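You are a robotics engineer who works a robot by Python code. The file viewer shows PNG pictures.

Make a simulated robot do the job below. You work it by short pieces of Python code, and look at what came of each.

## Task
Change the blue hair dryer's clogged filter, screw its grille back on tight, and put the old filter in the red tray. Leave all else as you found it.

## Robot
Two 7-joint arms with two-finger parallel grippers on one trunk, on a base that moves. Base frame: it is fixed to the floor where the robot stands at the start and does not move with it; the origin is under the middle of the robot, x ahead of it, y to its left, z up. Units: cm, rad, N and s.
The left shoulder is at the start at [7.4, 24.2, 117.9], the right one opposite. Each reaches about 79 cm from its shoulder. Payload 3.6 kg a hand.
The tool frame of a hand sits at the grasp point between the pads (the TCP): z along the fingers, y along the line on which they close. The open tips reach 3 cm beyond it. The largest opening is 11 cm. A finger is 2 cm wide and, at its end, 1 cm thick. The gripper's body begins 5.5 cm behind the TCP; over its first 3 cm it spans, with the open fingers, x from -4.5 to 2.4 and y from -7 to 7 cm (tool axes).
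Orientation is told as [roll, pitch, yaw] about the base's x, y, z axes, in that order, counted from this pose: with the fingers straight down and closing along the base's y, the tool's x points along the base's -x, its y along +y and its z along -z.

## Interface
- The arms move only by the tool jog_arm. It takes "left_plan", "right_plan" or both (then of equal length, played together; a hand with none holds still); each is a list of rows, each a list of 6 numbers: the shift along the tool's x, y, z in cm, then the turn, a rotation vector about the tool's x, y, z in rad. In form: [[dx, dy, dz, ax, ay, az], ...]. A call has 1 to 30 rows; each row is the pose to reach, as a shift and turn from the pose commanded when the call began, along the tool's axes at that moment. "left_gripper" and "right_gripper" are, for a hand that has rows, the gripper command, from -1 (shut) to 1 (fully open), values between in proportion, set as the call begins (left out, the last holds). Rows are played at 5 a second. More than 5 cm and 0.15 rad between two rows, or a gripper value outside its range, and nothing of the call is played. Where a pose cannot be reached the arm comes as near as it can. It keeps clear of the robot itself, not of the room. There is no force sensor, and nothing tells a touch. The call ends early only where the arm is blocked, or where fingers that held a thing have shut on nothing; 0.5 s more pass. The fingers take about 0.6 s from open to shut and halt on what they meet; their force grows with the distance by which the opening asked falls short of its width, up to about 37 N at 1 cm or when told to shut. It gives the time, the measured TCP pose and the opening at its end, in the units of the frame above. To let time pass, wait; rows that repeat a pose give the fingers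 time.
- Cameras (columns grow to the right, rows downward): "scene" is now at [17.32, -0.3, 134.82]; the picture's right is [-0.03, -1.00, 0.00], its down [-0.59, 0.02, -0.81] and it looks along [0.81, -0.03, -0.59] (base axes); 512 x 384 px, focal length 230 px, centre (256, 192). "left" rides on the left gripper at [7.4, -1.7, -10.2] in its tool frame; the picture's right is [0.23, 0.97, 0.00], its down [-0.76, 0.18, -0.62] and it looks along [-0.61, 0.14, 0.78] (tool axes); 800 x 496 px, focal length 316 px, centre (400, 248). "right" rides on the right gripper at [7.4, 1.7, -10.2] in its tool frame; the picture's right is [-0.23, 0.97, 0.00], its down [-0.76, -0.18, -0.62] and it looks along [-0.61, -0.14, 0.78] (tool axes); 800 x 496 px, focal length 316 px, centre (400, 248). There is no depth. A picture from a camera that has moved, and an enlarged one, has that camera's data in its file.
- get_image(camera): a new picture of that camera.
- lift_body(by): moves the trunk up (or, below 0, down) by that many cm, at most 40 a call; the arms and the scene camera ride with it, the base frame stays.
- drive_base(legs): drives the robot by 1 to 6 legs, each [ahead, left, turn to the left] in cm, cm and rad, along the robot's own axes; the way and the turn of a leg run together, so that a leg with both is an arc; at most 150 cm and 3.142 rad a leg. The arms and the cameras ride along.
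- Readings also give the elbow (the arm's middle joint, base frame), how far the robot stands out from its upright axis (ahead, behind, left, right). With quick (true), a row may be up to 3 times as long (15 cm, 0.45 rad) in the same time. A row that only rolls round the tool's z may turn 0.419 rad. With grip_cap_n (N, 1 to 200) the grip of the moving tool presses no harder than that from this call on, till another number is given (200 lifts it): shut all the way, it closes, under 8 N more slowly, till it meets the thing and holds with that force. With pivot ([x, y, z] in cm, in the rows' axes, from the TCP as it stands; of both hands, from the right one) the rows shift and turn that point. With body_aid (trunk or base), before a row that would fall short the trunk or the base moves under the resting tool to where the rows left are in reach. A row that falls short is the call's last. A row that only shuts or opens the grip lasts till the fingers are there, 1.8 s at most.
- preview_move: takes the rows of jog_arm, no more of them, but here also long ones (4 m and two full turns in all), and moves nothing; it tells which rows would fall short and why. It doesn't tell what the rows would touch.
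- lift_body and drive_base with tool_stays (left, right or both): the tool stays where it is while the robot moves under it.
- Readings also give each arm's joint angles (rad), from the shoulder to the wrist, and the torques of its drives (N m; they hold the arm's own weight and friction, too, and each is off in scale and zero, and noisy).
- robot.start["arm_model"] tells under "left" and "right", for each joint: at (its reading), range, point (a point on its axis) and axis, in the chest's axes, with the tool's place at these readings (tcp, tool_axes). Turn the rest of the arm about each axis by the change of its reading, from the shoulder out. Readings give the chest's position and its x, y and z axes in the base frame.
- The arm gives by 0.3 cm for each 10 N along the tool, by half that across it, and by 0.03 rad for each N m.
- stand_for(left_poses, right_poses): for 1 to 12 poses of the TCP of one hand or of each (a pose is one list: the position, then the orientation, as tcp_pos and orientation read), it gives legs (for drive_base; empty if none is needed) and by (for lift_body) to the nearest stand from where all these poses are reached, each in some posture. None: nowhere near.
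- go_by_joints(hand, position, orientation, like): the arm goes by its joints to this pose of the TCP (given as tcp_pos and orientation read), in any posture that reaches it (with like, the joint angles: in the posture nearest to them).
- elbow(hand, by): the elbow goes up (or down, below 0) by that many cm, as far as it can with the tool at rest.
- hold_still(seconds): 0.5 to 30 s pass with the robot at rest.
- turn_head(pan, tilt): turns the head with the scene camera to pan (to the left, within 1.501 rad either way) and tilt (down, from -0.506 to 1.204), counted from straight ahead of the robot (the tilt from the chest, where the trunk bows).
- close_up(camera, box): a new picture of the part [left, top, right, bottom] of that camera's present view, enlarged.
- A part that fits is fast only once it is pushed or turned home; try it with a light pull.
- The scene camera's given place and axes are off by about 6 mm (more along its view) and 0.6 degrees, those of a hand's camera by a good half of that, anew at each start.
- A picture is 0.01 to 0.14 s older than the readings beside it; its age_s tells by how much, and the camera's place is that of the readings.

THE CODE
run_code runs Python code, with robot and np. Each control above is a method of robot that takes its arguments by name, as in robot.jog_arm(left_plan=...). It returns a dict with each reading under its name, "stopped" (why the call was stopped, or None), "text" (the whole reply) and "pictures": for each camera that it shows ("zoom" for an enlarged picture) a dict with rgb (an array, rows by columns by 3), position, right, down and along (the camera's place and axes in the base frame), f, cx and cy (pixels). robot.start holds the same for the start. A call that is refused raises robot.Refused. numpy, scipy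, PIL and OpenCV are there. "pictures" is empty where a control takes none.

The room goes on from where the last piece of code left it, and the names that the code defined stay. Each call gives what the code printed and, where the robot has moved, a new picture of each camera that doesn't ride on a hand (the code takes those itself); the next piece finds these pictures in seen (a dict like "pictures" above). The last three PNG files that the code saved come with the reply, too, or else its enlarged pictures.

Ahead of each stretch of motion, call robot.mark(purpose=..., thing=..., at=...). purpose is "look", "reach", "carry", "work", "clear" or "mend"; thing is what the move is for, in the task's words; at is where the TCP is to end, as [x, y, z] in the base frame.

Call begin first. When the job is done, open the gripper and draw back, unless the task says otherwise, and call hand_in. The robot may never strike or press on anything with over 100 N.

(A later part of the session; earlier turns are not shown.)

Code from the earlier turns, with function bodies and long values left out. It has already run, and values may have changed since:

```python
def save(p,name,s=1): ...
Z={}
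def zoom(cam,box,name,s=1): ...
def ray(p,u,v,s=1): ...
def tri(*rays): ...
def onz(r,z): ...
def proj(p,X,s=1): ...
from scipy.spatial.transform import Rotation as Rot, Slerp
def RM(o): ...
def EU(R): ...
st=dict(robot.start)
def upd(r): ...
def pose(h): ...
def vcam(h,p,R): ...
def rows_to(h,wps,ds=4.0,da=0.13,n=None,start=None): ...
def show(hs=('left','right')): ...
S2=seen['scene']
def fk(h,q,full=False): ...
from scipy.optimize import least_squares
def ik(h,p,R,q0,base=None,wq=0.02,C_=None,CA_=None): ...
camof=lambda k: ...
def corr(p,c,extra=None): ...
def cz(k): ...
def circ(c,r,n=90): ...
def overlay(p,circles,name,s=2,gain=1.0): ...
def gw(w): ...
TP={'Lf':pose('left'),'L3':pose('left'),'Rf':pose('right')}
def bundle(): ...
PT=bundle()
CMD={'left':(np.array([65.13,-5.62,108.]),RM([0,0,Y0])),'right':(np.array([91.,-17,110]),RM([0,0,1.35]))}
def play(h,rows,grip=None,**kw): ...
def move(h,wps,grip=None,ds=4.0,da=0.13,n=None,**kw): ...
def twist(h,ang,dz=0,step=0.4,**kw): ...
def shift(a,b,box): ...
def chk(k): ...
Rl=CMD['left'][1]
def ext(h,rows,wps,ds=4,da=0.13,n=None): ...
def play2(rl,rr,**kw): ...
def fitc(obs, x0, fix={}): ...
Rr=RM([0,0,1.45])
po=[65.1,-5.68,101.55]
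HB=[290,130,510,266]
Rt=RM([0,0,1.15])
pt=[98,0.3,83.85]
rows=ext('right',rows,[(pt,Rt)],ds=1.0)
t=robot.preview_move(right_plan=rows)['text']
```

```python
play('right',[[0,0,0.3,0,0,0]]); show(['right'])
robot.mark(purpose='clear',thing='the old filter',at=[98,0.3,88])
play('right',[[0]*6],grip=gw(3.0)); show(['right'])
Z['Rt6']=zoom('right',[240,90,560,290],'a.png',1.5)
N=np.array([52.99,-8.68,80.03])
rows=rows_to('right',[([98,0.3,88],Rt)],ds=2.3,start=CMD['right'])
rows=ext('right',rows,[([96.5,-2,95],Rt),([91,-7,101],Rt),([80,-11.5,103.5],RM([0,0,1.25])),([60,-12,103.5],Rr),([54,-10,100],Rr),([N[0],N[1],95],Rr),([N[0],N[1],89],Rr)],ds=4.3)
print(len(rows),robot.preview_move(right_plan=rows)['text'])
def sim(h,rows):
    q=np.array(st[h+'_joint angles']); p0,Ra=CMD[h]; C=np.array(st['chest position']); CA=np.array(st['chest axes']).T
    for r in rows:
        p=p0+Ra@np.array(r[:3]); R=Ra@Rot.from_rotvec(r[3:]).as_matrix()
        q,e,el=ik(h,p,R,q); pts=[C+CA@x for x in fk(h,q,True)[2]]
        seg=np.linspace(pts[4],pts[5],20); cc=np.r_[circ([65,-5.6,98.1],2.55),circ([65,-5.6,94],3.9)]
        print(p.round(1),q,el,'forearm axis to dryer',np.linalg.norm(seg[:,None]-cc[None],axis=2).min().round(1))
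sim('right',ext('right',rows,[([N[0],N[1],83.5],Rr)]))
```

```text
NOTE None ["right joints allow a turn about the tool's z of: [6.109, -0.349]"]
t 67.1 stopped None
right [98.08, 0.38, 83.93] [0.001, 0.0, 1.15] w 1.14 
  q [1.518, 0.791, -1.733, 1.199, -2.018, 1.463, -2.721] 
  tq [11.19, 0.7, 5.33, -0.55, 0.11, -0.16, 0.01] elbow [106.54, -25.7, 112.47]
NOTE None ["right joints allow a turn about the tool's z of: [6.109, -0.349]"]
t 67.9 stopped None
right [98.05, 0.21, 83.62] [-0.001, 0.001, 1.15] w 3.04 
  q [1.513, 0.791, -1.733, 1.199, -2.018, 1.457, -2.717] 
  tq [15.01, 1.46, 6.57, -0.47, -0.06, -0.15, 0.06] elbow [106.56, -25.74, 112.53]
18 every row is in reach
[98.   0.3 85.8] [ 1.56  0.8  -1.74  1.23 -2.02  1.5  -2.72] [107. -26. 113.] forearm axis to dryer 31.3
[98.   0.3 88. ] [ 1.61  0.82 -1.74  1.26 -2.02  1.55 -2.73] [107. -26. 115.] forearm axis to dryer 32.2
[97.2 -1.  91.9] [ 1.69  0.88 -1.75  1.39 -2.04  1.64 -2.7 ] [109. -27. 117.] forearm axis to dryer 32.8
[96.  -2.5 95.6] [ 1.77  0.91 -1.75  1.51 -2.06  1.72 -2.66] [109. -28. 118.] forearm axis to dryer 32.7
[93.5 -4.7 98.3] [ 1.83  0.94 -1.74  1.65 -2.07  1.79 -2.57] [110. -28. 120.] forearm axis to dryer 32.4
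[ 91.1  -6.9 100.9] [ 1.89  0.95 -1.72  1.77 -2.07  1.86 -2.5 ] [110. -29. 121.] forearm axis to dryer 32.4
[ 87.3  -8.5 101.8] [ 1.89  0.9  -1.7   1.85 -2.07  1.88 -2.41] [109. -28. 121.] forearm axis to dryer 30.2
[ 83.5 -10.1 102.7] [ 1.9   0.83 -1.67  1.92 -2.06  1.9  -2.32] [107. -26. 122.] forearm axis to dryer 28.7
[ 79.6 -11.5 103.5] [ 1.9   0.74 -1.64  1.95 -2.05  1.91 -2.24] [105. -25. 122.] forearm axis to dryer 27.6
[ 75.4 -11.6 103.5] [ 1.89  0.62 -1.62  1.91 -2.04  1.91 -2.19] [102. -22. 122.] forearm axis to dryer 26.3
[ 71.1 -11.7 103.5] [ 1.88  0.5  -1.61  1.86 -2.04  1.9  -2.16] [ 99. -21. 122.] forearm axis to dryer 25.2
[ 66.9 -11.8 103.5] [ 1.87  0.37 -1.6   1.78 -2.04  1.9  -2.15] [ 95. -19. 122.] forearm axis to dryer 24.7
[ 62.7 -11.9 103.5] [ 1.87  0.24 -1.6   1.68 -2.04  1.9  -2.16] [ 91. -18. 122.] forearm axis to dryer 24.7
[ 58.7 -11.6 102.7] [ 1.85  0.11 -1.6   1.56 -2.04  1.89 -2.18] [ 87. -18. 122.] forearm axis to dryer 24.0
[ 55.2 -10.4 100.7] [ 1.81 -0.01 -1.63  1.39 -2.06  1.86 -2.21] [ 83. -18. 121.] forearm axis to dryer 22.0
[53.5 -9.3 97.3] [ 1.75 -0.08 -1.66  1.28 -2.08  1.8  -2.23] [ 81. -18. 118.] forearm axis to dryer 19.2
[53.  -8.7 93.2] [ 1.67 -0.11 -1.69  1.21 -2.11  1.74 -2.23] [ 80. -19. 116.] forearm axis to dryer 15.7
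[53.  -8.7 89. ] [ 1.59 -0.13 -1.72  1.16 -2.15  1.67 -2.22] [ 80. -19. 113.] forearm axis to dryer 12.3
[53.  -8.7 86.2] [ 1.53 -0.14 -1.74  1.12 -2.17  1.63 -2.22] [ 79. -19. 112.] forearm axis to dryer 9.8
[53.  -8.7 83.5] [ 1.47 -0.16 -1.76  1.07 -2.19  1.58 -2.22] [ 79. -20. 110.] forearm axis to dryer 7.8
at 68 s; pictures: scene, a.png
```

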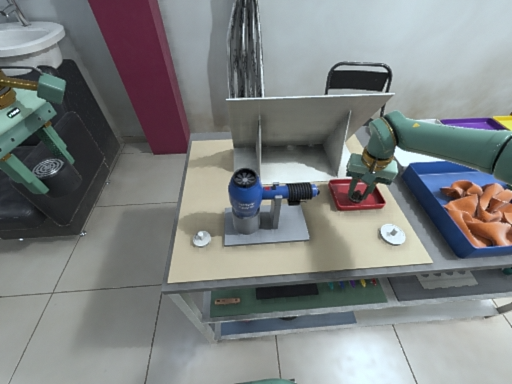

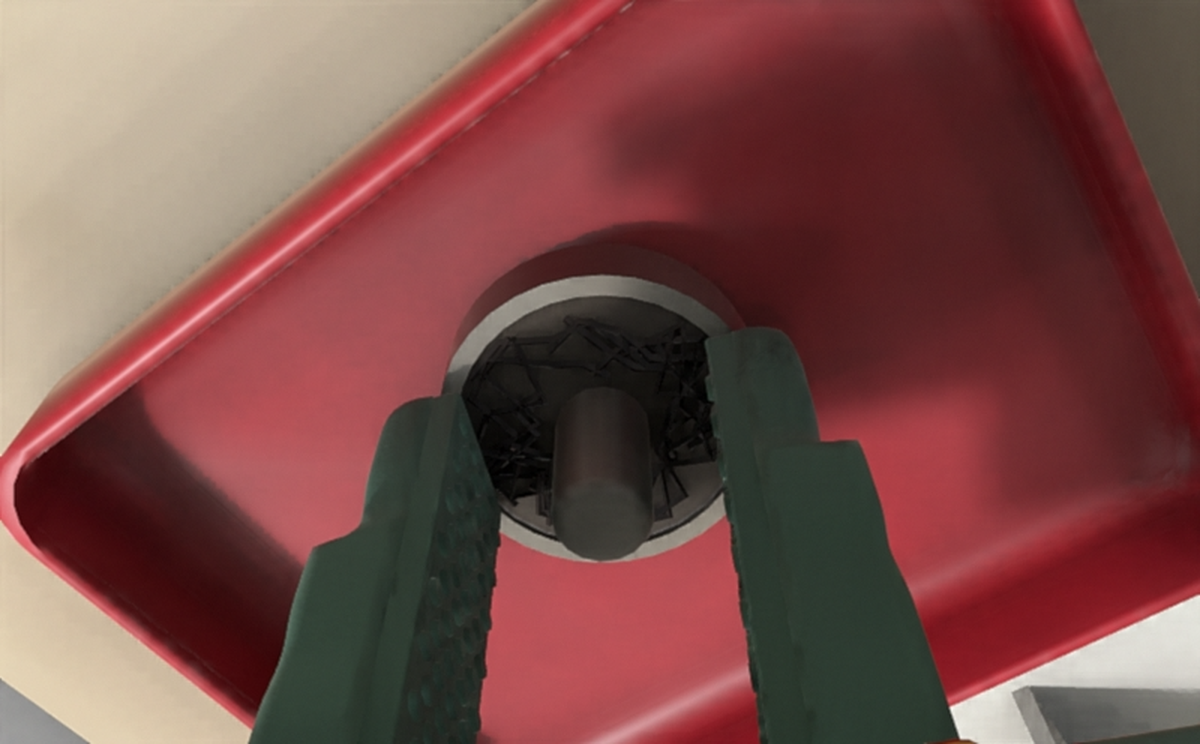

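```python
robot.mark(purpose='reach',thing='the new filter',at=[float(N[0]),float(N[1]),83.5])
play('right',rows); show(['right'])
Z['Rn1']=zoom('right',[290,80,510,216],'a.png',2); TP['Rn1']=pose('right')
Z['n6']=zoom('scene',[170,205,250,265],'b.png',2)
```

```text
NOTE None ["right joints allow a turn about the tool's z of: [5.411, -0.873]"]
t 72.0 stopped None
right [52.92, -9.04, 89.0] [-0.002, 0.002, 1.449] w 3.04 
  q [1.595, -0.129, -1.735, 1.176, -2.131, 1.662, -2.203] 
  tq [13.79, -0.59, 6.33, -0.42, -0.12, -0.21, 0.02] elbow [79.7, -19.1, 113.48]
at 72 s; pictures: scene, a.png, b.png
```

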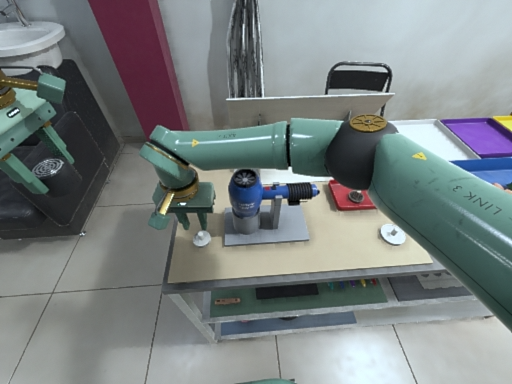

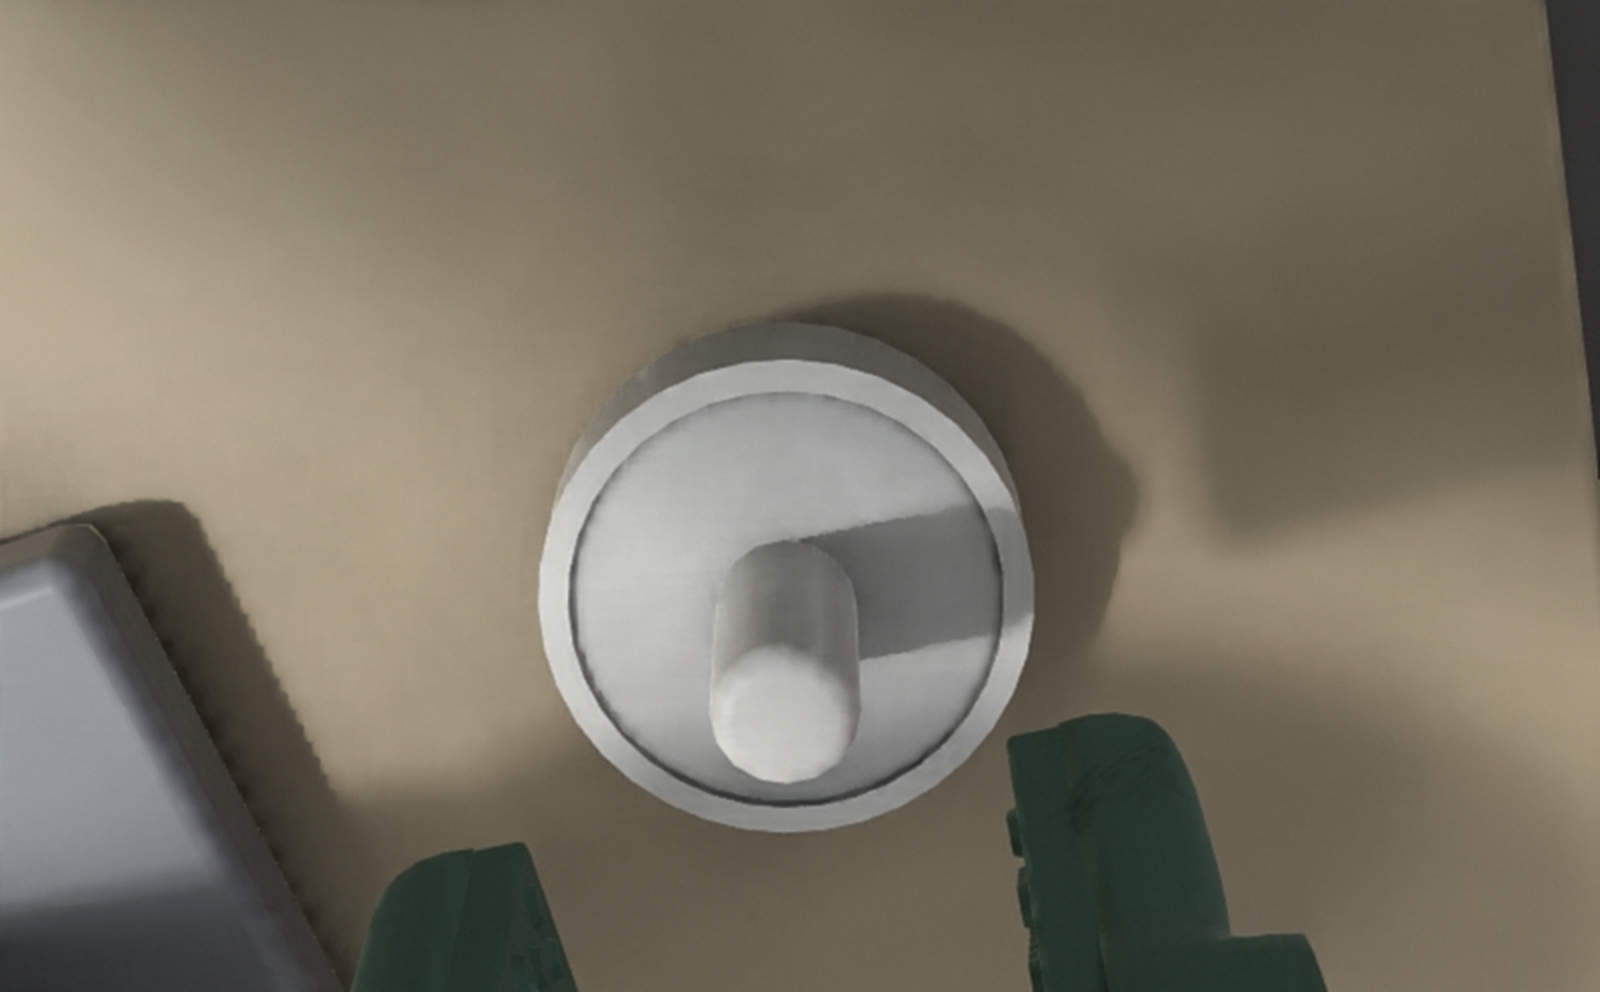

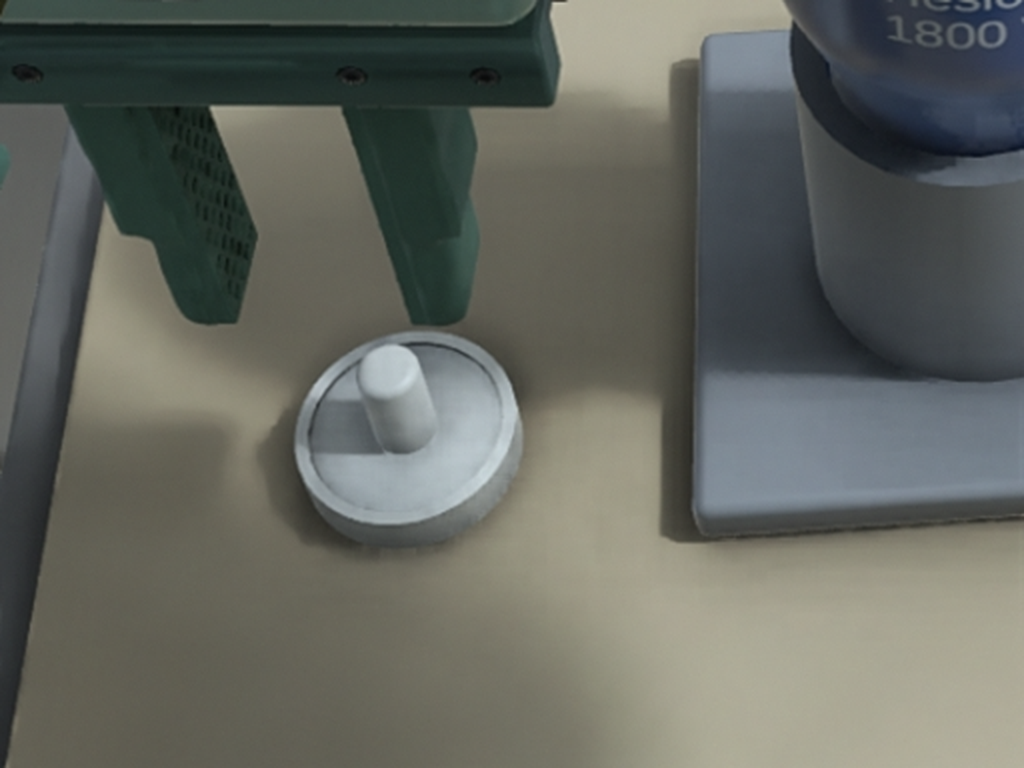

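```python
x,res=fitc([('Rn1',2,(539,1035,360,832))],[53,-8.6,80,2.2],{3:2.19}); print(x,res)
pn=[float((x[0]+N[0])/2+0.03),float((x[1]+N[1])/2+0.05),83.6]
print(pn)
if abs(x[0]-N[0])<0.4 and abs(x[1]-N[1])<0.4 and abs(x[2]-80.1)<0.3:
    move('right',[(pn,Rr)],ds=1.4); show(['right'])
    Z['Rn2']=zoom('right',HB,'a.png',1.5)
    if not st['stopped']:
        play('right',[[0]*6],grip=-1,grip_cap_n=18); show(['right'])
        Z['Rn3']=zoom('right',HB,'b.png',2); TP['Rn3']=pose('right')
```

```text
[53.11 -8.65 80.02  2.19] [ 0. -0. -0.  0.  0.]
[53.08, -8.614999999999998, 83.6]
NOTE None ["right joints allow a turn about the tool's z of: [5.411, -0.873]"]
t 73.2 stopped None
right [53.18, -8.6, 83.56] [-0.002, 0.002, 1.447] w 3.04 
  q [1.477, -0.15, -1.758, 1.08, -2.187, 1.587, -2.222] 
  tq [14.38, -1.51, 6.55, 0.08, -0.08, -0.21, 0.12] elbow [79.07, -19.68, 110.18]
NOTE None ["right joints allow a turn about the tool's z of: [5.411, -0.873]"]
t 74.7 stopped None
right [53.13, -8.64, 83.57] [-0.002, -0.002, 1.449] w 1.11 
  q [1.478, -0.15, -1.759, 1.084, -2.19, 1.583, -2.215] 
  tq [13.81, -1.91, 5.5, 0.86, 0.01, -0.1, -0.04] elbow [79.07, -19.68, 110.18]
at 75 s; pictures: scene, a.png, b.png
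```

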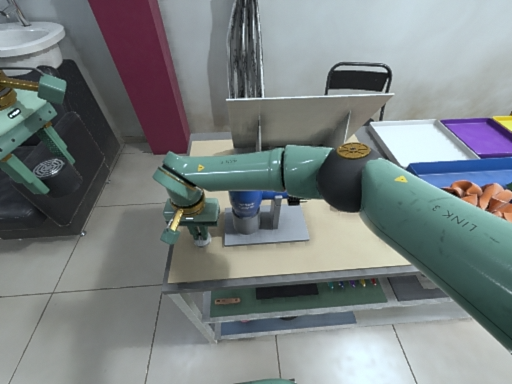

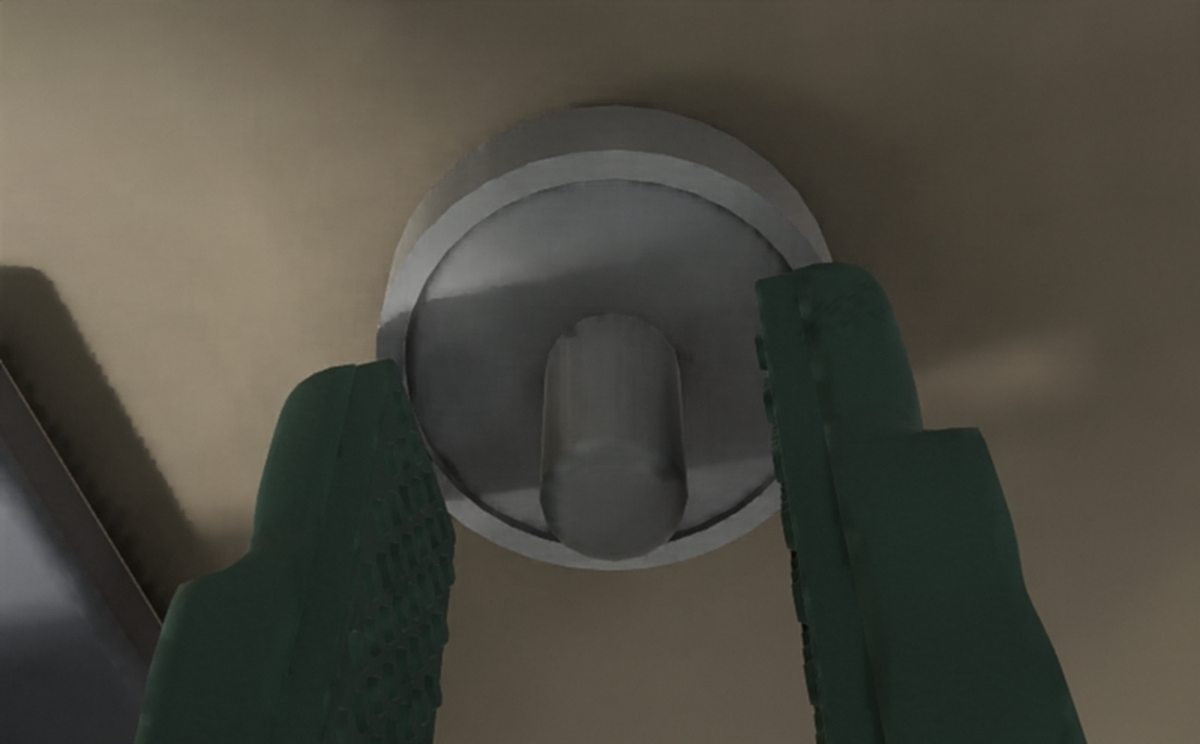

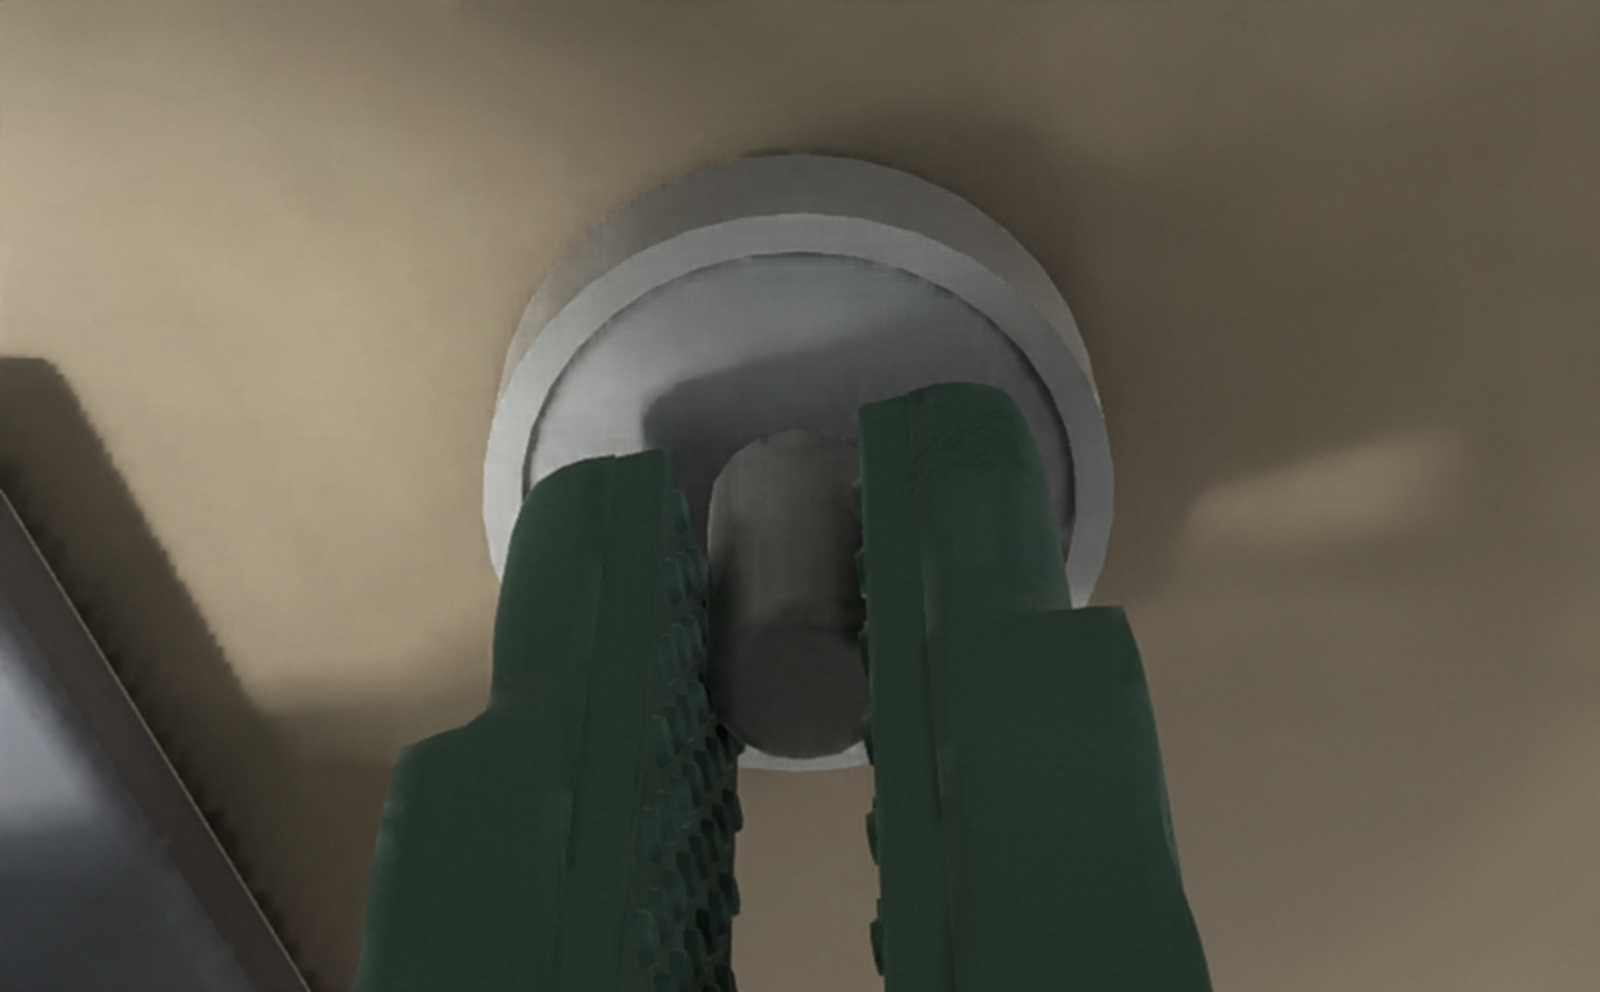

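```python
rows=rows_to('right',[([53.08,-8.6,85.2],Rr)],ds=2,start=CMD['right'])
rows=ext('right',rows,[([53.2,-8.6,95],Rr),([55,-8.1,101.5],Rr),([58.5,-7.3,104.7],Rr),([63.5,-6,104.8],Rr)],ds=3.8)
rows=ext('right',rows,[([65.05,-5.63,104.2],Rr),([65.05,-5.63,103.2],Rr)],ds=1.0)
t=robot.preview_move(right_plan=rows)['text']; print(len(rows),t)
if t.startswith('every'):
    robot.mark(purpose='carry',thing='the new filter into the hair dryer',at=[65.05,-5.63,101.5])
    play('right',rows); show(['right'])
    Z['Rn4']=zoom('right',[290,110,510,246],'a.png',2); TP['Rn4']=pose('right')
    Z['o7']=zoom('scene',[205,150,285,210],'c.png',2.5)
```

```text
11 every row is in reach
NOTE None ["right joints allow a turn about the tool's z of: [5.76, -0.524]"]
t 77.3 stopped None
right [65.1, -5.55, 103.35] [-0.002, -0.002, 1.449] w 1.11 
  q [1.873, 0.246, -1.637, 1.471, -2.032, 1.892, -2.409] 
  tq [15.42, 0.64, 6.75, -1.38, -0.17, -0.15, 0.03] elbow [90.86, -18.38, 122.5]
at 77 s; pictures: scene, a.png, c.png
```

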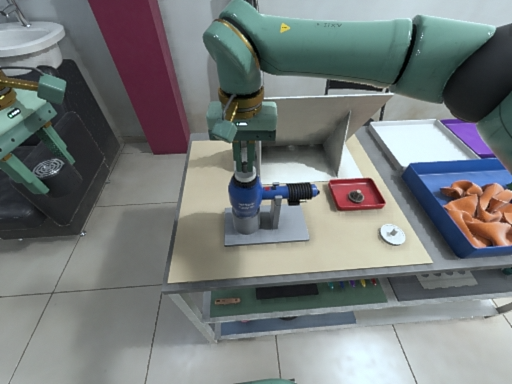

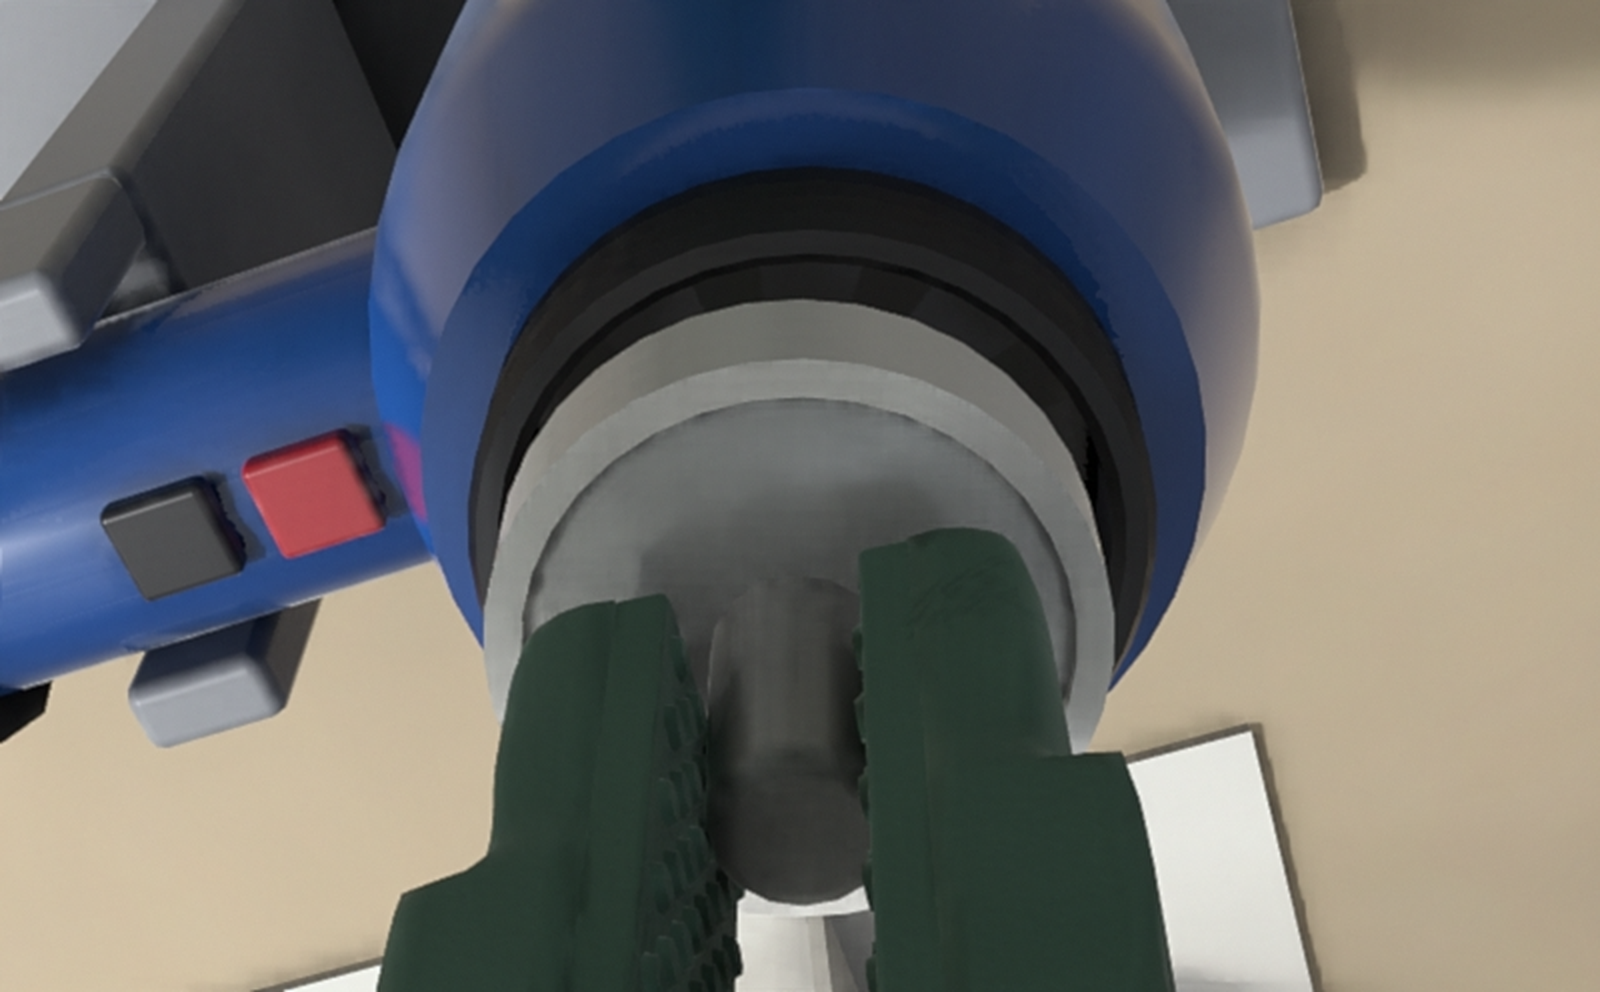

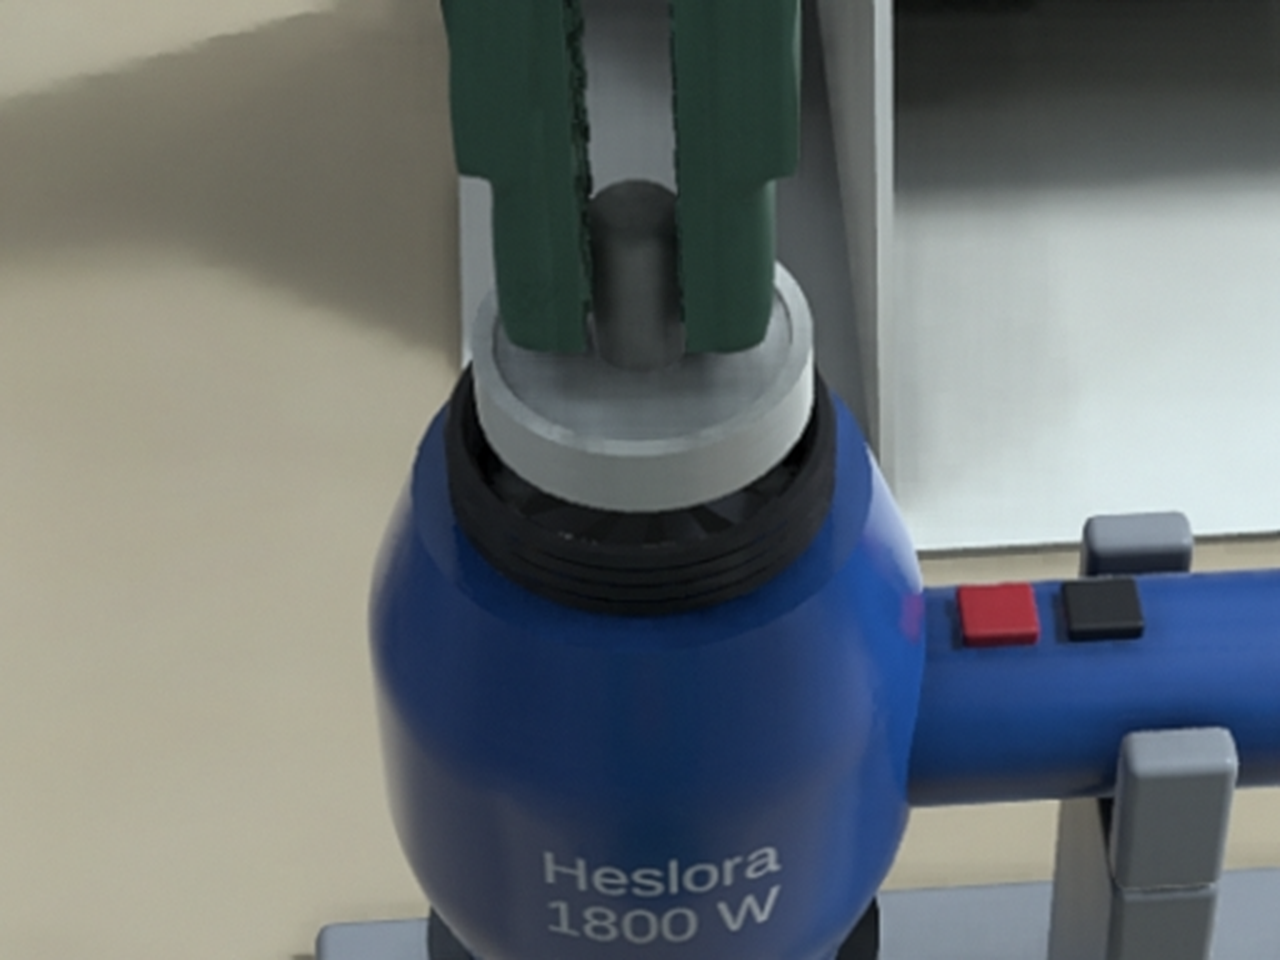

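```python
f1=fitc([('Rn4',2,(484,1114,359,916)),('o7',2.5,(472,813,None,455))],[65,-5.5,99.7,2.2]); print('filter',f1)
f2=fitc([('Rn4',2,(420,1206,88,None)),('o7',2.5,(413,869,None,654))],[65,-5.5,97,3]); print('shoulder',f2)
f3=fitc([('Rn4',2,(472,1152,229,None)),('o7',2.5,(447,836,None,None)),('o5',2.5,(None,None,286,None))],[65,-5.5,98,2.5]); print('neck',f3)
print('hand only',fitc([('Rn4',2,(484,1114,359,916))],[65,-5.5,99.7,2.2],{3:2.19}),fitc([('Rn4',2,(420,1206,88,None))],[65,-5.5,97,3],{3:3.07}))
print('old',fitc([('Ro3',2,(482,1121,221,780))],[65,-5.5,99.7,2.2],{3:2.19}),fitc([('Ro3',2,(381,1232,27,None))],[65,-5.5,97,3],{3:3.07}))
```

```text
filter (array([65.16, -5.75, 99.86,  2.16]), array([ 2.,  5., -2., -2.,  9.,  6., -6.]))
shoulder (array([65.08, -5.65, 97.04,  3.05]), array([ 6.,  3., -5.,  8.,  9., -6.]))
neck (array([65.1 , -5.64, 98.26,  2.51]), array([ 5.,  2., -4., 10.,  4., -6.]))
hand only (array([65.23, -5.64, 99.68,  2.19]), array([-1.,  1.,  1., -1., -0.])) (array([65.13, -5.62, 97.05,  3.07]), array([-0., -0.,  0.,  0.]))
old (array([64.98, -5.63, 98.15,  2.19]), array([ 1., -1., -1.,  1., -0.])) (array([64.95, -5.59, 97.09,  3.07]), array([-0.,  0., -0.,  0.]))
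at 77 s; pictures: none, as the robot has not moved
```

```python
move('right',[([64.97,-5.6,102.8],Rr),([64.97,-5.6,101.3],Rr)],ds=0.42); show(['right'])
Z['Rn5']=zoom('right',HB,'a.png',2)
Z['o8']=zoom('scene',[205,150,285,210],'c.png',2.5)
```

```text
NOTE None ["right joints allow a turn about the tool's z of: [5.76, -0.698]"]
t 78.5 stopped None
right [64.91, -5.5, 101.63] [0.002, -0.005, 1.45] w 1.11 
  q [1.84, 0.243, -1.648, 1.471, -2.044, 1.857, -2.389] 
  tq [12.19, 0.41, 4.76, -1.01, -0.05, -0.1, -0.05] elbow [91.03, -18.42, 121.36]
at 78 s; pictures: scene, a.png, c.png
```

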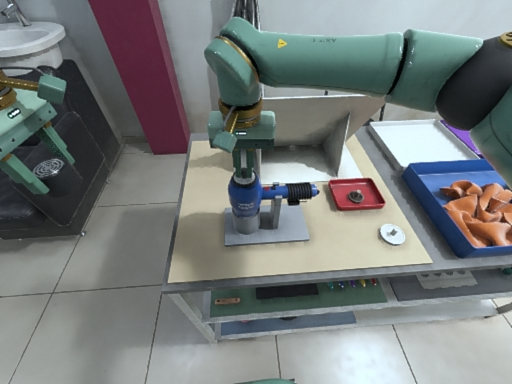

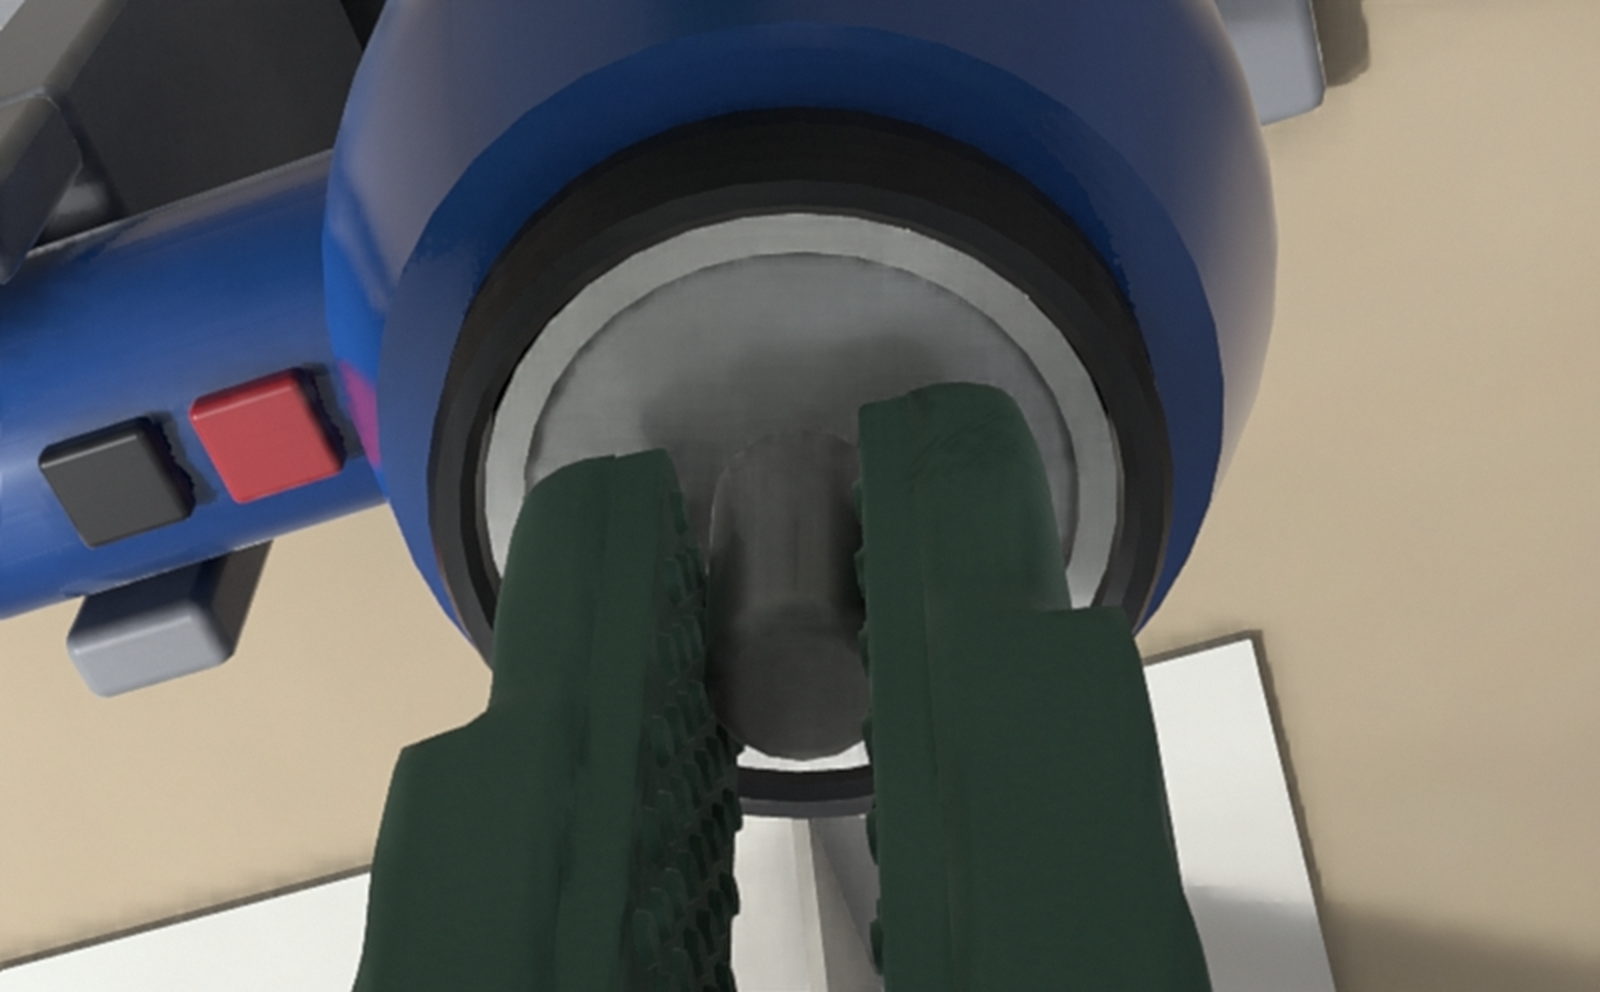

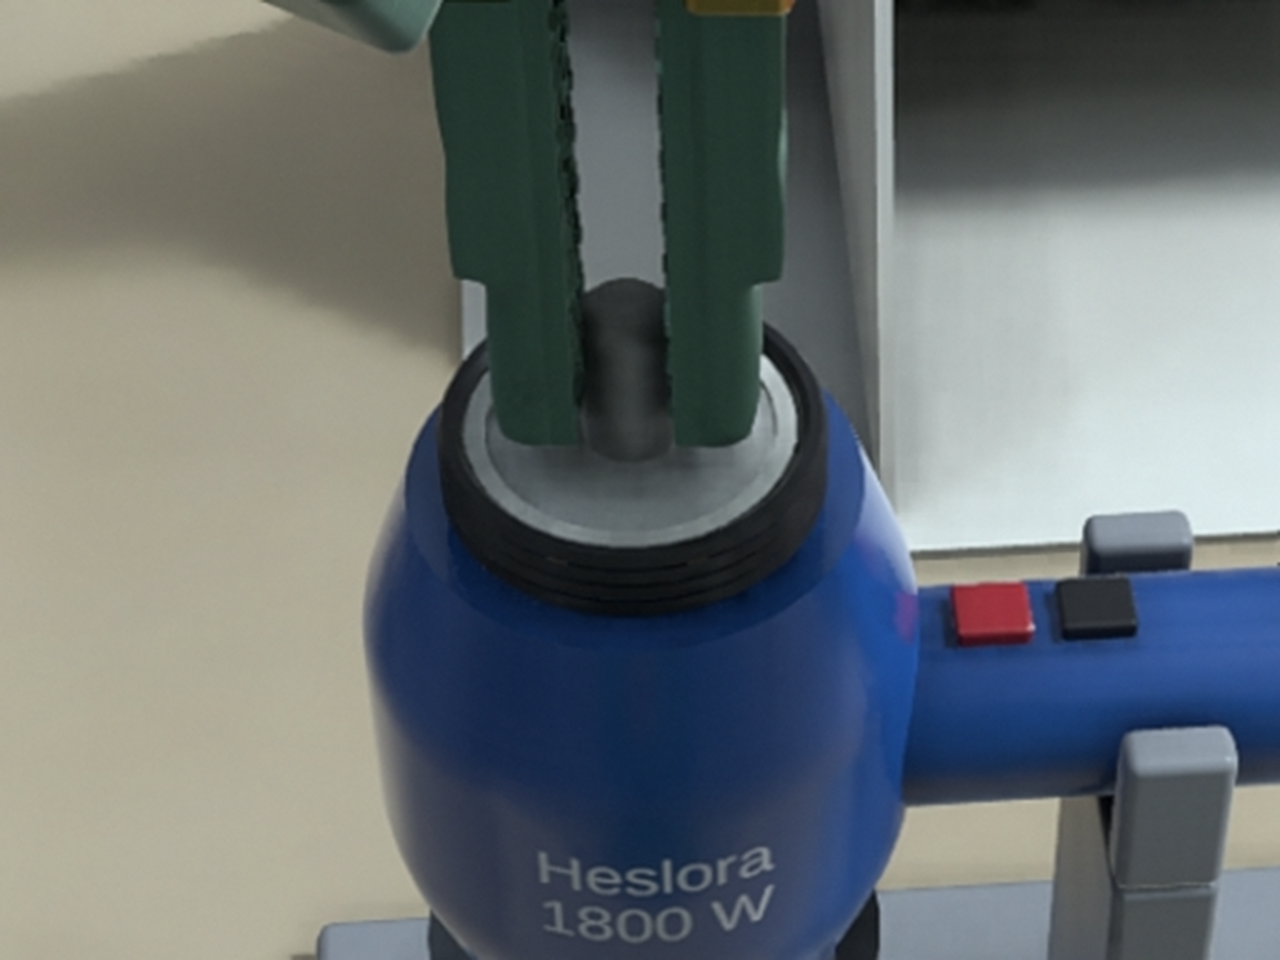

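```python
robot.mark(purpose='clear',thing='the new filter',at=[89,-14,110])
play('right',[[0,0,-0.25,0,0,0]]*2,grip=gw(4.0)); show(['right'])
rr=rows_to('right',[([64.97,-5.6,105.5],Rr)],ds=2,start=CMD['right'])
rr=ext('right',rr,[([68,-6.6,107.5],Rr),([89,-14,110],RM([0,0,1.53]))],ds=4)
rl=ext('left',[[0.]*6]*2,[([61,-5.9,107.5],Rl),([65.0,-5.56,106.2],Rl)],ds=3.7)
rl=ext('left',rl,[([65.0,-5.56,102.9],Rl)],ds=1.1)
rr=rr+[rr[-1]]*(len(rl)-len(rr))
t=robot.preview_move(left_plan=rl,right_plan=rr)['text']; print(len(rl),t)
Z['o9']=zoom('scene',[205,150,285,210],'a.png',2.5)
Z['Lh2']=zoom('left',[270,190,480,320],'b.png',1.5)
```

```text
NOTE None ["right joints allow a turn about the tool's z of: [5.76, -0.698]"]
t 78.9 stopped None
right [65.11, -5.69, 101.65] [0.002, -0.003, 1.45] w 4.01 
  q [1.84, 0.246, -1.648, 1.478, -2.044, 1.857, -2.386] 
  tq [15.57, -0.08, 6.76, -1.21, -0.05, -0.09, -0.02] elbow [91.28, -18.4, 120.94]
14 every row is in reach
at 79 s; pictures: scene, a.png, b.png
```

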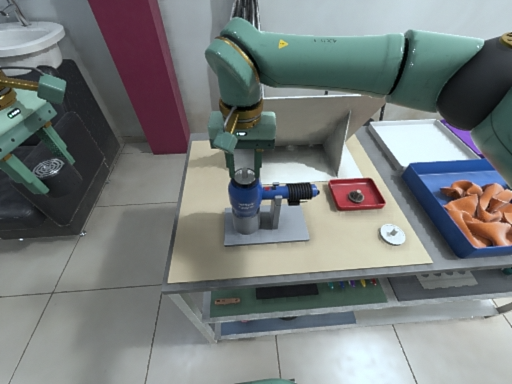

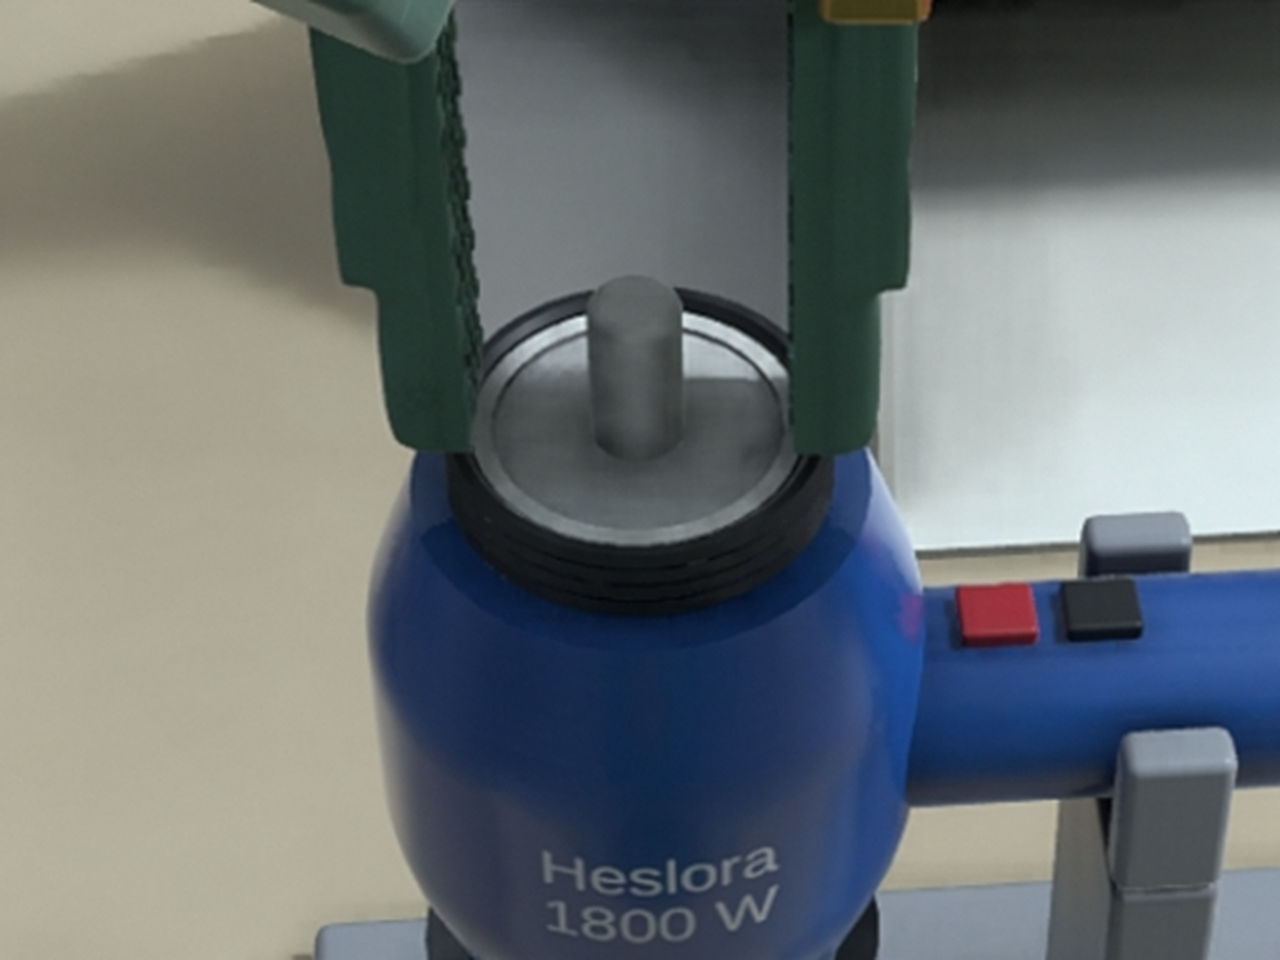

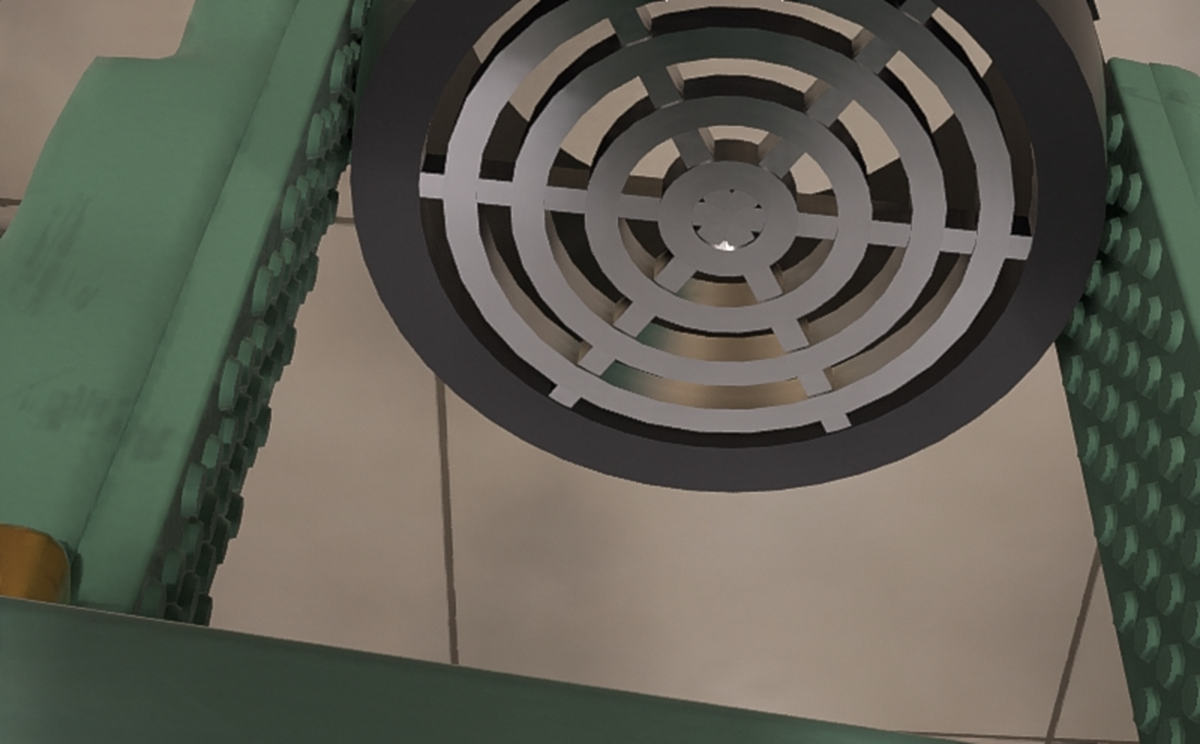

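```python
Z['Lh3']=zoom('left',[270,140,510,290],'a.png',2); TP['Lh3']=pose('left')
Z['sl']=zoom('scene',[10,135,100,205],'b.png',2.5)
overlay(cz('sl'),[],'b.png',2.5,1.8)
Z['R6']=robot.get_image(camera='right')['pictures']['right']; save(Z['R6'],'c.png',1.5)
show(['left'])
```

```text
t 78.9 stopped None
left [33.11, -8.64, 107.64] [-0.001, 0.001, 2.943] w 5.8 
  q [2.449, 0.876, -2.262, 1.822, 2.477, -1.653, 2.62] 
  tq [13.36, -3.88, 6.84, -2.1, 0.0, -0.12, -0.19] elbow [15.5, -31.78, 130.89]
at 79 s; pictures: a.png, b.png, c.png
```

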